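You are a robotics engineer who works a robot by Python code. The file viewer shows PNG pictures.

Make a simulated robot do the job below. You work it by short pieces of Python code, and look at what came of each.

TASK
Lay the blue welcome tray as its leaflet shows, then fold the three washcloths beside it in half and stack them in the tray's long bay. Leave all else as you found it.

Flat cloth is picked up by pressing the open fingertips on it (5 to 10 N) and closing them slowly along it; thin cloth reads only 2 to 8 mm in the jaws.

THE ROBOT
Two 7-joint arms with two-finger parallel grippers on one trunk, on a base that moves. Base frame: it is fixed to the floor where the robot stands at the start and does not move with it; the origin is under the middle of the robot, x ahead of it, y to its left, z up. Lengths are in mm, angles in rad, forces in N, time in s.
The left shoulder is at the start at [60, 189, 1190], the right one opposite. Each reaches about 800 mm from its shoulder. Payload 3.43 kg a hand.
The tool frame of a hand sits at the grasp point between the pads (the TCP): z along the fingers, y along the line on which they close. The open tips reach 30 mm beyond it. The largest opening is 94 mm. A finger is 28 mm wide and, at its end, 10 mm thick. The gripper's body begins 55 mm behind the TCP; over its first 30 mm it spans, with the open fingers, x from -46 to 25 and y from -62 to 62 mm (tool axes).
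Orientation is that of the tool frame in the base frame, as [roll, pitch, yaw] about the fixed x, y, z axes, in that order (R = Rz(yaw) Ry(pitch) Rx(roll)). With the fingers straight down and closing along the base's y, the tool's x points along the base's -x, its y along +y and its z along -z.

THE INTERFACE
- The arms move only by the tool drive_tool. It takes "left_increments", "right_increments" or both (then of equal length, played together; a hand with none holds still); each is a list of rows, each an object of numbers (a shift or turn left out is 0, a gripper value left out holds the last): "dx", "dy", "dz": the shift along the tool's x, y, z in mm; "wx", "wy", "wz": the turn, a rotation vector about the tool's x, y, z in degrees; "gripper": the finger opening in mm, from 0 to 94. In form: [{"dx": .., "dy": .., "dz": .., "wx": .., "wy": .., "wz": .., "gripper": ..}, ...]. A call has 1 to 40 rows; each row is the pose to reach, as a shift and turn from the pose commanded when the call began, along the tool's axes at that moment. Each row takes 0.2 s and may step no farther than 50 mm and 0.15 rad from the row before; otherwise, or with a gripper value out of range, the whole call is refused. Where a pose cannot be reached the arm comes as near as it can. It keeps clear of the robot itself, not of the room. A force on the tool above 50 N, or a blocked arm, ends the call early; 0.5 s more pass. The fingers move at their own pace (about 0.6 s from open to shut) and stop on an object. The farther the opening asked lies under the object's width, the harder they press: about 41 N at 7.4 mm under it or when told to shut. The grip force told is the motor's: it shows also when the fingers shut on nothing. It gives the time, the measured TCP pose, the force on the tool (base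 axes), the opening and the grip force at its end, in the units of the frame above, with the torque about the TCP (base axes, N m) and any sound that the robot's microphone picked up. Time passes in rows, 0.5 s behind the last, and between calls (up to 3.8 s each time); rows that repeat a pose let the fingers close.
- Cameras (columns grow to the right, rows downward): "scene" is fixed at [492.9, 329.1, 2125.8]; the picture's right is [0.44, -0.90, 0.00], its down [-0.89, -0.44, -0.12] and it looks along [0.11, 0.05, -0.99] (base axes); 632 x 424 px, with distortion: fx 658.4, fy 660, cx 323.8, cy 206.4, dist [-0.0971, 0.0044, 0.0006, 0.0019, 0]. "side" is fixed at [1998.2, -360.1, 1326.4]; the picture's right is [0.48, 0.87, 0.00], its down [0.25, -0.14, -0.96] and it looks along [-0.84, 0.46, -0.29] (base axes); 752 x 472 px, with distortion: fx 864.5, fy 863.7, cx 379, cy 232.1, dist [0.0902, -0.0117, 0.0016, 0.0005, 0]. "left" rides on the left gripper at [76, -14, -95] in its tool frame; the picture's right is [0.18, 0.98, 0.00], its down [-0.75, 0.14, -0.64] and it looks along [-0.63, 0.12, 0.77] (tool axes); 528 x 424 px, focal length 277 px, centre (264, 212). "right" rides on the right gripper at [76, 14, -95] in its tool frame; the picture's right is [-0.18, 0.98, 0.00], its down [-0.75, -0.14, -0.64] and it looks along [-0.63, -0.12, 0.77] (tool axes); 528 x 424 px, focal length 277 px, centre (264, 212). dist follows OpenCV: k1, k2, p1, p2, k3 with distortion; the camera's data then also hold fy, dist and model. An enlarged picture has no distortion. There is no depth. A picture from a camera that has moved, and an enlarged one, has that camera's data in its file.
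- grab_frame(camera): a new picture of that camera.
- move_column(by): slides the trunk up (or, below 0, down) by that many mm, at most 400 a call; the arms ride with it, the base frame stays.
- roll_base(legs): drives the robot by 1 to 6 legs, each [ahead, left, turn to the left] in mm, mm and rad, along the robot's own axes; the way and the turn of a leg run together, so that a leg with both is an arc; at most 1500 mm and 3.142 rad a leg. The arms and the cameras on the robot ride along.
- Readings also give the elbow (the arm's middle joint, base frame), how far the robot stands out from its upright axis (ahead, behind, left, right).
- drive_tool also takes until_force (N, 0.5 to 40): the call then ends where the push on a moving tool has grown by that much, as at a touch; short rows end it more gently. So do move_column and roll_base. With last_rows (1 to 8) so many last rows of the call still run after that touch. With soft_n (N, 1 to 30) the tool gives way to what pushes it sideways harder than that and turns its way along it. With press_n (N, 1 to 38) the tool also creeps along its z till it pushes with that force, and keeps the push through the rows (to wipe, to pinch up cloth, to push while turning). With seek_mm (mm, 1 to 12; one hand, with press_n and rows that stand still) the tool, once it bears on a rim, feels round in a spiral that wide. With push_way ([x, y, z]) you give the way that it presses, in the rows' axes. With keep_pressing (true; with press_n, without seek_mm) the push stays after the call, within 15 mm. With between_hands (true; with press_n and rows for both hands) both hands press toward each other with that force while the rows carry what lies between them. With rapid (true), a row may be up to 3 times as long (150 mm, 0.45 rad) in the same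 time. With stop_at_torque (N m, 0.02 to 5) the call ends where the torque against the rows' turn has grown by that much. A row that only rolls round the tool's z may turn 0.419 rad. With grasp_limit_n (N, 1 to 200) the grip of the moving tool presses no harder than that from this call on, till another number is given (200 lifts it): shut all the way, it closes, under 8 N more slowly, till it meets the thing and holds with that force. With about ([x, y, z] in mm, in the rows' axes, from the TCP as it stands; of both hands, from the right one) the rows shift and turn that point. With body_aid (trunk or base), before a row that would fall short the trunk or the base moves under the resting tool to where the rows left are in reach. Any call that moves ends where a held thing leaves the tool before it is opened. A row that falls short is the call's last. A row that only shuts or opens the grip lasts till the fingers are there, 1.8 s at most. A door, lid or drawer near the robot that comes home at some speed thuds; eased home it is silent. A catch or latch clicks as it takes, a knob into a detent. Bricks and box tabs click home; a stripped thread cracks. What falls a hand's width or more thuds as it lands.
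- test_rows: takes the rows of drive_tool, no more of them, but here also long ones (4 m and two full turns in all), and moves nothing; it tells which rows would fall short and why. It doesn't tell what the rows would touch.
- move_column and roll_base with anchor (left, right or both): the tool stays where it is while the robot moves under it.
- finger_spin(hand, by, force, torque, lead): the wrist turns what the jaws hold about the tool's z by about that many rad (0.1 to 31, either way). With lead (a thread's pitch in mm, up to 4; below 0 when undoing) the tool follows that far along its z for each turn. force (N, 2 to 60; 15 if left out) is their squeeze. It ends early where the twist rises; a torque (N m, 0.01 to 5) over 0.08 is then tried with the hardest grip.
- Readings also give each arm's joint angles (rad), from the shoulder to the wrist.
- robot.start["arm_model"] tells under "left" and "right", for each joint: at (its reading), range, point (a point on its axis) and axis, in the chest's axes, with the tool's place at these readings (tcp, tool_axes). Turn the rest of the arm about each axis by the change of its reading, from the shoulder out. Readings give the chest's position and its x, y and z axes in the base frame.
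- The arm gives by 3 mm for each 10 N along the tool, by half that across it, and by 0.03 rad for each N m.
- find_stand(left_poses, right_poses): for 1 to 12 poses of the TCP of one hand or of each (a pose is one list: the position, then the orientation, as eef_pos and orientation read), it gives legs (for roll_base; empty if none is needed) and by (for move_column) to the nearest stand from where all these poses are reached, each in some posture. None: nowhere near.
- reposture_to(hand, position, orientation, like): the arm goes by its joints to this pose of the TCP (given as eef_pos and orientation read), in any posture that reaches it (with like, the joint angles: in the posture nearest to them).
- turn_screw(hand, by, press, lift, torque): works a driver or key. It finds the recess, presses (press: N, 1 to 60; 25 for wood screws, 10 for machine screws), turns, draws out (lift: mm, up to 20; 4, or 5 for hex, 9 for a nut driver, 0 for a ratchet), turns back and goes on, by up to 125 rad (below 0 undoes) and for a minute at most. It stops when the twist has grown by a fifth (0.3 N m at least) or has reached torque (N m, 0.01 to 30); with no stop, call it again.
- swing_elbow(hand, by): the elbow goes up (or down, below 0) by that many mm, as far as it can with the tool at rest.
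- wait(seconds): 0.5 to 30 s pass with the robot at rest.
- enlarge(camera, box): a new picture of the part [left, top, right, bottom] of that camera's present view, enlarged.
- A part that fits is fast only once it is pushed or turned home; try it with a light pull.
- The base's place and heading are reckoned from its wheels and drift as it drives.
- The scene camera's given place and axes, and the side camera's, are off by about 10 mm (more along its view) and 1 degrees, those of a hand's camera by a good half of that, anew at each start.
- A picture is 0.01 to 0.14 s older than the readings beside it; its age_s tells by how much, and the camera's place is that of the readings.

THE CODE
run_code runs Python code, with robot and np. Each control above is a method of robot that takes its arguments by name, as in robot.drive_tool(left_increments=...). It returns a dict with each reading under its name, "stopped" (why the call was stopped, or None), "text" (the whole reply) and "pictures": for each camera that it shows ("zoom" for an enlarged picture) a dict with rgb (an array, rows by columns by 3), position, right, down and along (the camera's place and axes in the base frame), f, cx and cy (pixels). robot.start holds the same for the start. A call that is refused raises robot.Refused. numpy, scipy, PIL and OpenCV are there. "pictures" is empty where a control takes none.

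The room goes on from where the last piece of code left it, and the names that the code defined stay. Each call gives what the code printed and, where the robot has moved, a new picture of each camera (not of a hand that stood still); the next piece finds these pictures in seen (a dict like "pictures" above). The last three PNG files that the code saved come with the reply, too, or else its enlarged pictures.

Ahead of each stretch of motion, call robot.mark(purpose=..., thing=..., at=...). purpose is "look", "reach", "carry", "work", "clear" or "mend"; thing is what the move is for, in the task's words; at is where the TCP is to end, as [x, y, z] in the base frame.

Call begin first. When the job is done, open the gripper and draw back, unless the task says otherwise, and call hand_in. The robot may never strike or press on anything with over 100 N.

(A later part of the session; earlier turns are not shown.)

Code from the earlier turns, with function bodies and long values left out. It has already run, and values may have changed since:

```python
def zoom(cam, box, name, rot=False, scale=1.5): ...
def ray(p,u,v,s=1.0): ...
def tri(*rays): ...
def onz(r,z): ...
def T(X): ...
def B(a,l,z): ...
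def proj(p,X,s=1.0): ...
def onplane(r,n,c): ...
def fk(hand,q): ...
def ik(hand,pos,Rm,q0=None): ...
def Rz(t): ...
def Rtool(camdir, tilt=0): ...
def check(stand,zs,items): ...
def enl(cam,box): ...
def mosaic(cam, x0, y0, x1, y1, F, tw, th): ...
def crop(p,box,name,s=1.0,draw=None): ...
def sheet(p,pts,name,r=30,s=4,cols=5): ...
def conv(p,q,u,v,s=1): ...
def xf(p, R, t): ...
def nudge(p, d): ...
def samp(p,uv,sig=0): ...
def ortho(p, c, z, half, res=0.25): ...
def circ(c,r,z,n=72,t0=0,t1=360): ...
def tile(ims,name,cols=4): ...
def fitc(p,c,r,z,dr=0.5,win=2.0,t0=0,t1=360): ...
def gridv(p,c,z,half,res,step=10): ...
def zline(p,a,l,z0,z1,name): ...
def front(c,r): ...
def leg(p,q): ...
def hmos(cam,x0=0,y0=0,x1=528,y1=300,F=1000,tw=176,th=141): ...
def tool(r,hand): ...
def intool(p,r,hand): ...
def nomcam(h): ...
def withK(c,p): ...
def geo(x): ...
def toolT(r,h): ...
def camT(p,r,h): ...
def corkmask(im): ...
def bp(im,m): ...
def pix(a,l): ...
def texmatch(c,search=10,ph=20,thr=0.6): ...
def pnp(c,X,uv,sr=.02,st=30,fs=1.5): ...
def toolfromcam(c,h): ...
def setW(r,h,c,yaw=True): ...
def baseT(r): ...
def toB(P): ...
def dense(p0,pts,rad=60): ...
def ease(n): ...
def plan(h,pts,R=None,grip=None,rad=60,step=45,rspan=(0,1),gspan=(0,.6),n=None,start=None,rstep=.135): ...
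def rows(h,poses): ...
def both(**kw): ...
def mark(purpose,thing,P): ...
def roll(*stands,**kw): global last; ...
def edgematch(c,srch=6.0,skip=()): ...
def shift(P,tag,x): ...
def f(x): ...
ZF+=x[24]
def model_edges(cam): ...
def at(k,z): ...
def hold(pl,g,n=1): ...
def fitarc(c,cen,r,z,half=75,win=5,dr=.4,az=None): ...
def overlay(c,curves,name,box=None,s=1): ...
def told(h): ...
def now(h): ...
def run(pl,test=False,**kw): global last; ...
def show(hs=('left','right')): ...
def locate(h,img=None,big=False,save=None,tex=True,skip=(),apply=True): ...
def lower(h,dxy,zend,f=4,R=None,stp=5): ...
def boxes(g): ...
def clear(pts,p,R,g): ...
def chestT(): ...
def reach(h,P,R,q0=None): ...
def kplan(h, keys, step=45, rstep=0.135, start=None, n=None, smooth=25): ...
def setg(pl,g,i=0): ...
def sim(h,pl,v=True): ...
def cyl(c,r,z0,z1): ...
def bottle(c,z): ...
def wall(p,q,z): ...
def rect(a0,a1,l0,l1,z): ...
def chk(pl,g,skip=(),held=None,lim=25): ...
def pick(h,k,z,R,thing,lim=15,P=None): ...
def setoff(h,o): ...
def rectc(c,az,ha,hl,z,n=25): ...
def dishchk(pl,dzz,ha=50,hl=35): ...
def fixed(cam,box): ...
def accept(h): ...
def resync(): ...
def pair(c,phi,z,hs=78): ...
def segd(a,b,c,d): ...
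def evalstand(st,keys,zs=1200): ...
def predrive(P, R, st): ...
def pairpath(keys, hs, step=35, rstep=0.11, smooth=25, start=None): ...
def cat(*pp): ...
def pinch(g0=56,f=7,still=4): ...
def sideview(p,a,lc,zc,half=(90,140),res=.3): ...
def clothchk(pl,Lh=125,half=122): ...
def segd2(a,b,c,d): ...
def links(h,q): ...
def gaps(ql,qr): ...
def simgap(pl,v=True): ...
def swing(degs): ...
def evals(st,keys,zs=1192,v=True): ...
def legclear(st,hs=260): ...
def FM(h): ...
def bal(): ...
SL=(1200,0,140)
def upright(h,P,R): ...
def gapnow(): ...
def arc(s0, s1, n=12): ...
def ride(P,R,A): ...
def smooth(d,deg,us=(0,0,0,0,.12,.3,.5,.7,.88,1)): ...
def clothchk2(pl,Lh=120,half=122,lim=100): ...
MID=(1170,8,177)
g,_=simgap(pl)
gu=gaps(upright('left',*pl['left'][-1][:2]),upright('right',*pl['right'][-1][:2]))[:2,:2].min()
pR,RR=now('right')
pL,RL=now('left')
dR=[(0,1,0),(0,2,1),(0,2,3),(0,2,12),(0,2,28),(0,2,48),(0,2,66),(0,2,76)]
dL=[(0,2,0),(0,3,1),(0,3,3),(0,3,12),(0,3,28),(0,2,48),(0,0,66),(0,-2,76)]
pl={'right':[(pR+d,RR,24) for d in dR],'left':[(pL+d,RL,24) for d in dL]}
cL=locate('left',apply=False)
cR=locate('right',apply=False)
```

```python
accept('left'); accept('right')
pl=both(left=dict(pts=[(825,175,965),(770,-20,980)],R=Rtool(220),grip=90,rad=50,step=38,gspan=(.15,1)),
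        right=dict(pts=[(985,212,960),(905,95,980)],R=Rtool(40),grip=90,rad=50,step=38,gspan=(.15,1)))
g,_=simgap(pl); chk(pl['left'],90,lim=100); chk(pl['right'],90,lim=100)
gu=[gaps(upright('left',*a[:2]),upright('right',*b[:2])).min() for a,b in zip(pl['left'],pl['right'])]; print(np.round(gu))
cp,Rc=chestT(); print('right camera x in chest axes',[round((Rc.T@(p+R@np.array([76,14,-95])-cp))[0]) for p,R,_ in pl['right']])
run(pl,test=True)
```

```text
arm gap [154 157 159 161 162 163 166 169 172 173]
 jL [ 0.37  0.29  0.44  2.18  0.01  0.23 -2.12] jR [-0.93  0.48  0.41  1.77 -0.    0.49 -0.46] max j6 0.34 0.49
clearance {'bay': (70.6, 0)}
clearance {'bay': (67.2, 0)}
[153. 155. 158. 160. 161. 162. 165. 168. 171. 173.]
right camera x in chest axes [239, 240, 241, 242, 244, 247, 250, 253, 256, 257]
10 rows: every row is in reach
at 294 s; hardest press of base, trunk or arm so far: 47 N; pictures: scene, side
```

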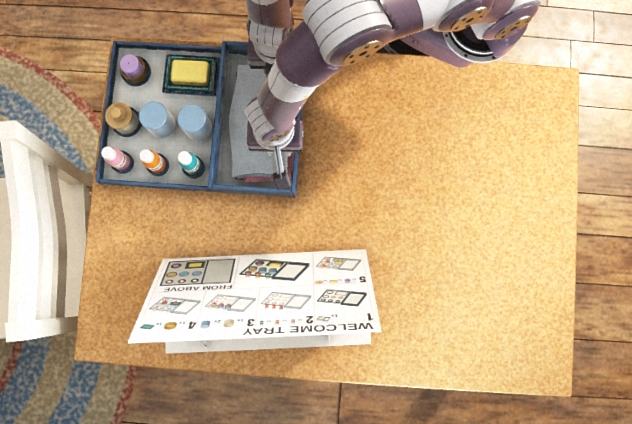

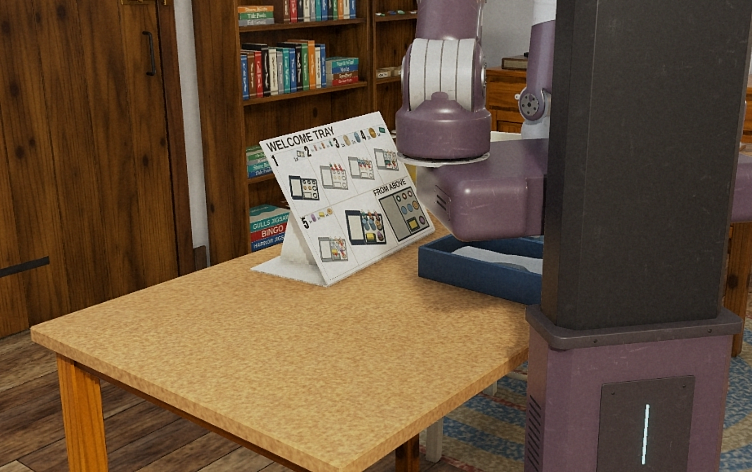

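```python
mark('clear','washcloths and tray',pl['right'][-1][0])
run(pl)
t1=fixed('scene',[90,30,320,200]); lf=fixed('scene',[150,245,250,300]); ls=fixed('side',[360,170,440,245])
tile([t1['rgb'],lf['rgb']],'a1.png',2)
b2=fixed('scene',[190,25,340,205])
tile([gridv(b2,(922,279),ZF+24,(160,90),0.35)],'a2.png',1)
tile([fixed('side',[430,215,550,300])['rgb'],ls['rgb']],'a3.png',2)
```

```text
left off aim by [-2.6  1.9  2. ] 0.021
t 296.8 rows 10 stopped: None ['hardest press of base, trunk or arm so far: 47 N', 'stops so far: 1']
left T [767.4 -18.1 982. ] az -140.7 z [ 0.01  -0.013 -1.   ] gap 89.6 grip 0.0 F [-0.4, 0.4, 0.1] q [ 0.35  0.29  0.45  2.16 -0.04  0.25 -2.07]
right T [903.2  95.5 979.7] az 39.6 z [ 0.007 -0.003 -1.   ] gap 90.0 grip 0.0 F [-0.1, -0.6, -0.3] q [-0.93  0.48  0.42  1.76  0.01  0.48 -0.47]
at 297 s; hardest press of base, trunk or arm so far: 47 N; pictures: scene, right, left, side, a1.png, a2.png, a3.png
```

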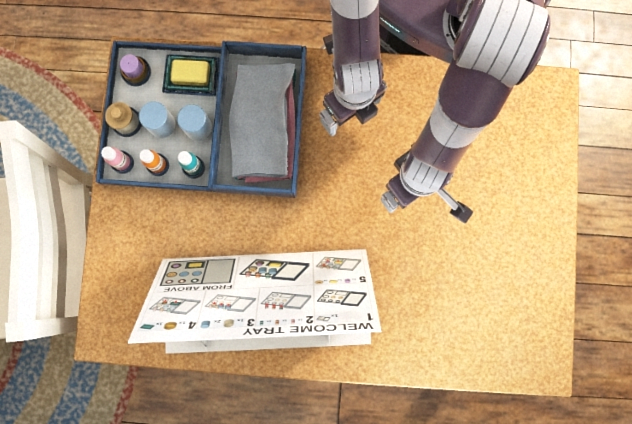

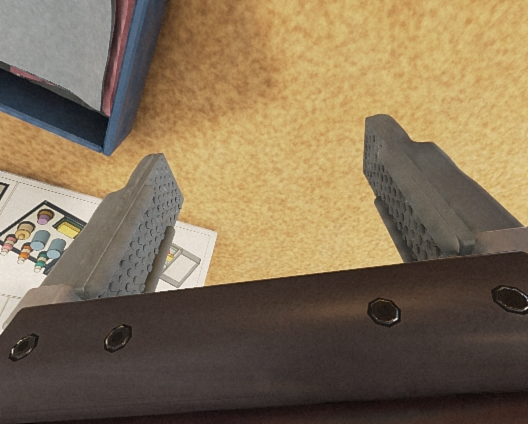

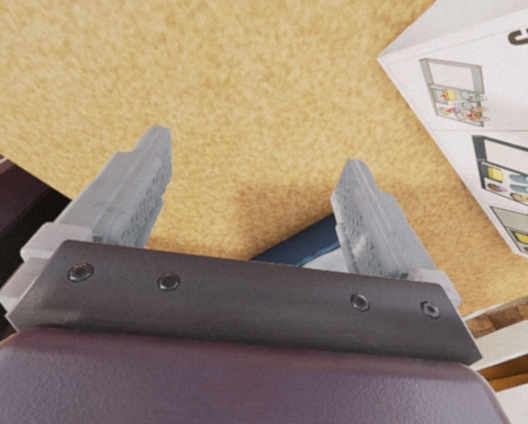

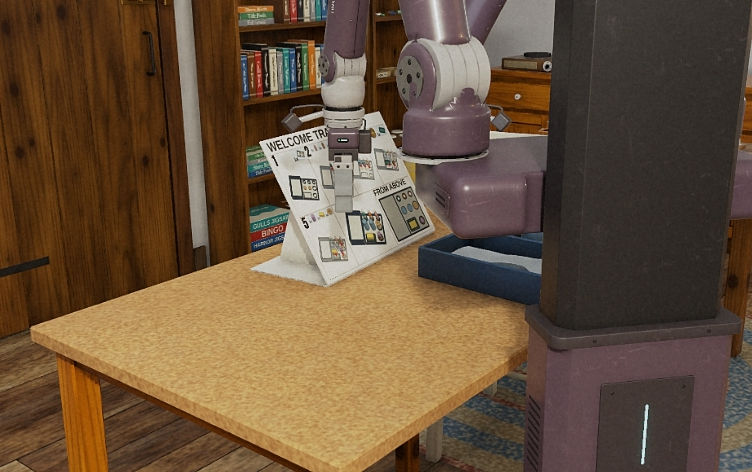

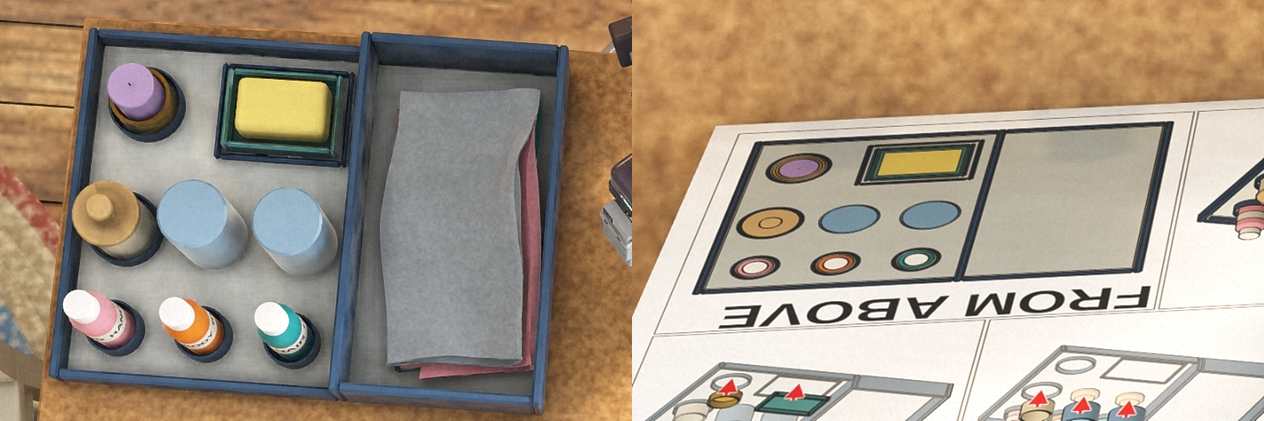

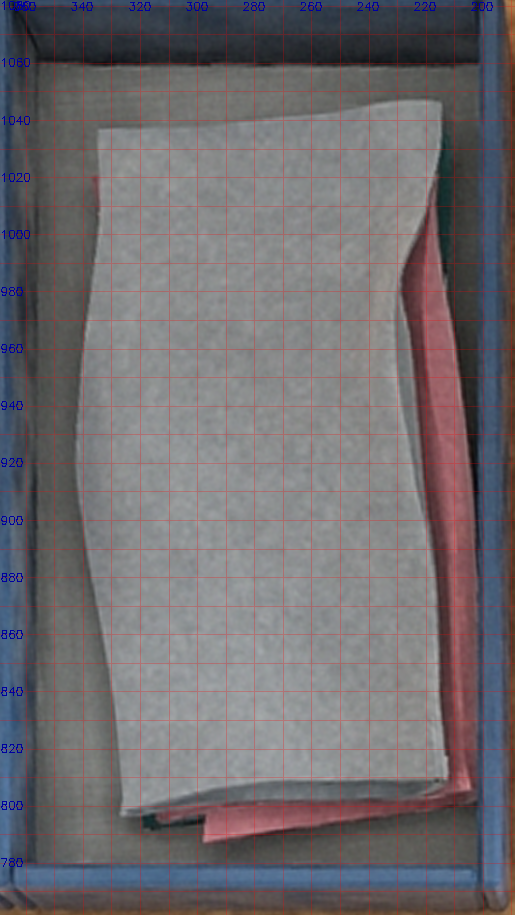

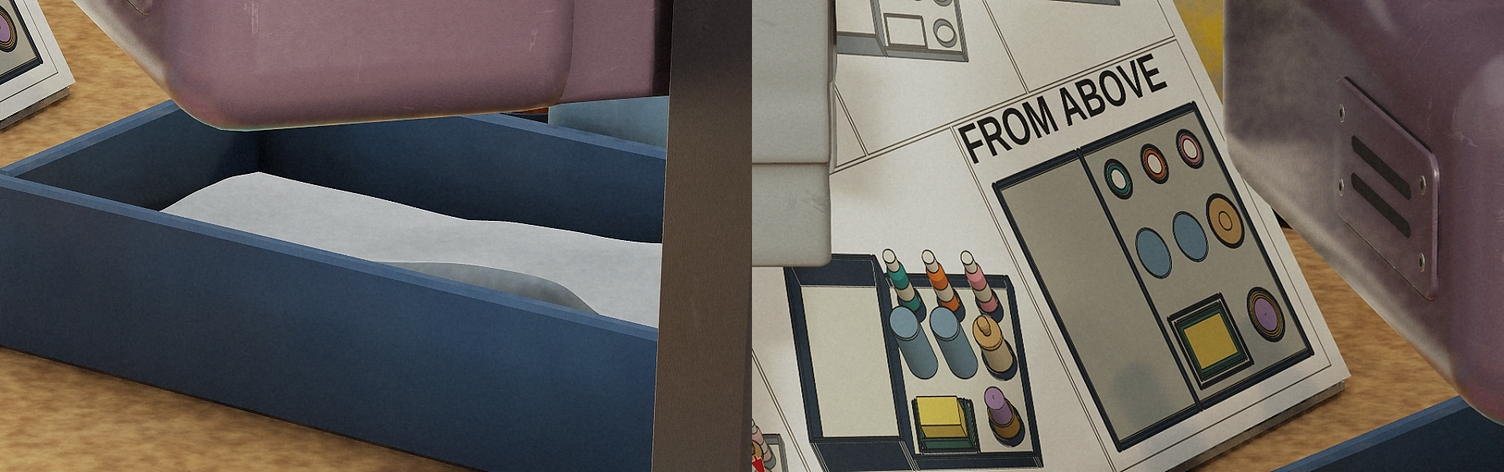

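```python
sv=fixed('side',[430,215,550,300])
def ray_l(c,u,v,l):
    d=np.array(c['along'])+np.array(c['right'])*(u-c['cx'])/c['f']+np.array(c['down'])*(v-c['cy'])/c['f']; o=np.array(c['position'])
    return o+d*(l-o[1])/d[1]
for u,v,l in [(400,262,220),(450,263,224),(500,269,228),(550,281,230),(590,309,226),(258,173,325),(470,218,341),(640,241,336),(400,264,195),(600,313,195)]:
    print((u,v),ray_l(sv,u,v,l).round(0))
tile([hmos('right',F=831,y1=270)['rgb'][:600,:800]],'a1.png',1)
tile([fixed('scene',[255,55,315,135])['rgb']],'a2.png',1)
```

```text
(400, 262) [922. 220. 811.]
(450, 263) [939. 224. 813.]
(500, 269) [956. 228. 814.]
(550, 281) [974. 230. 813.]
(590, 309) [991. 226. 808.]
(258, 173) [797. 325. 791.]
(470, 218) [877. 341. 786.]
(640, 241) [949. 336. 793.]
(400, 264) [937. 195. 820.]
(600, 313) [1012.  195.  820.]
at 297 s; hardest press of base, trunk or arm so far: 47 N; pictures: a1.png, a2.png
```

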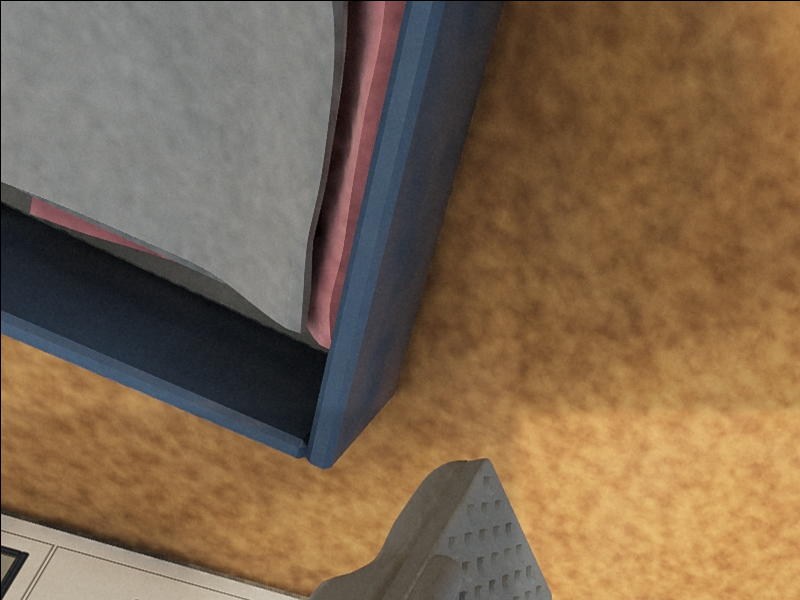

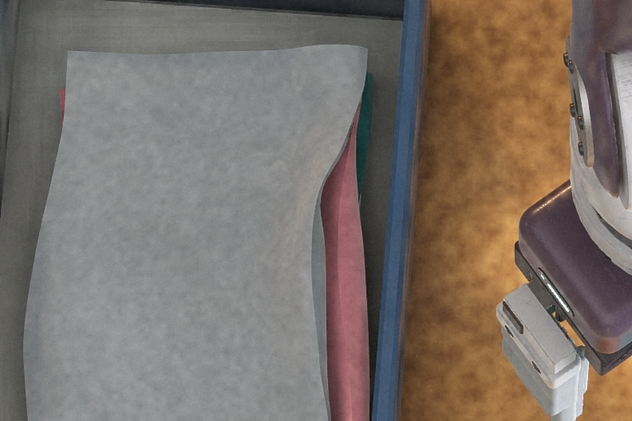

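Request:
hand_in()

```text
Handed in.
```

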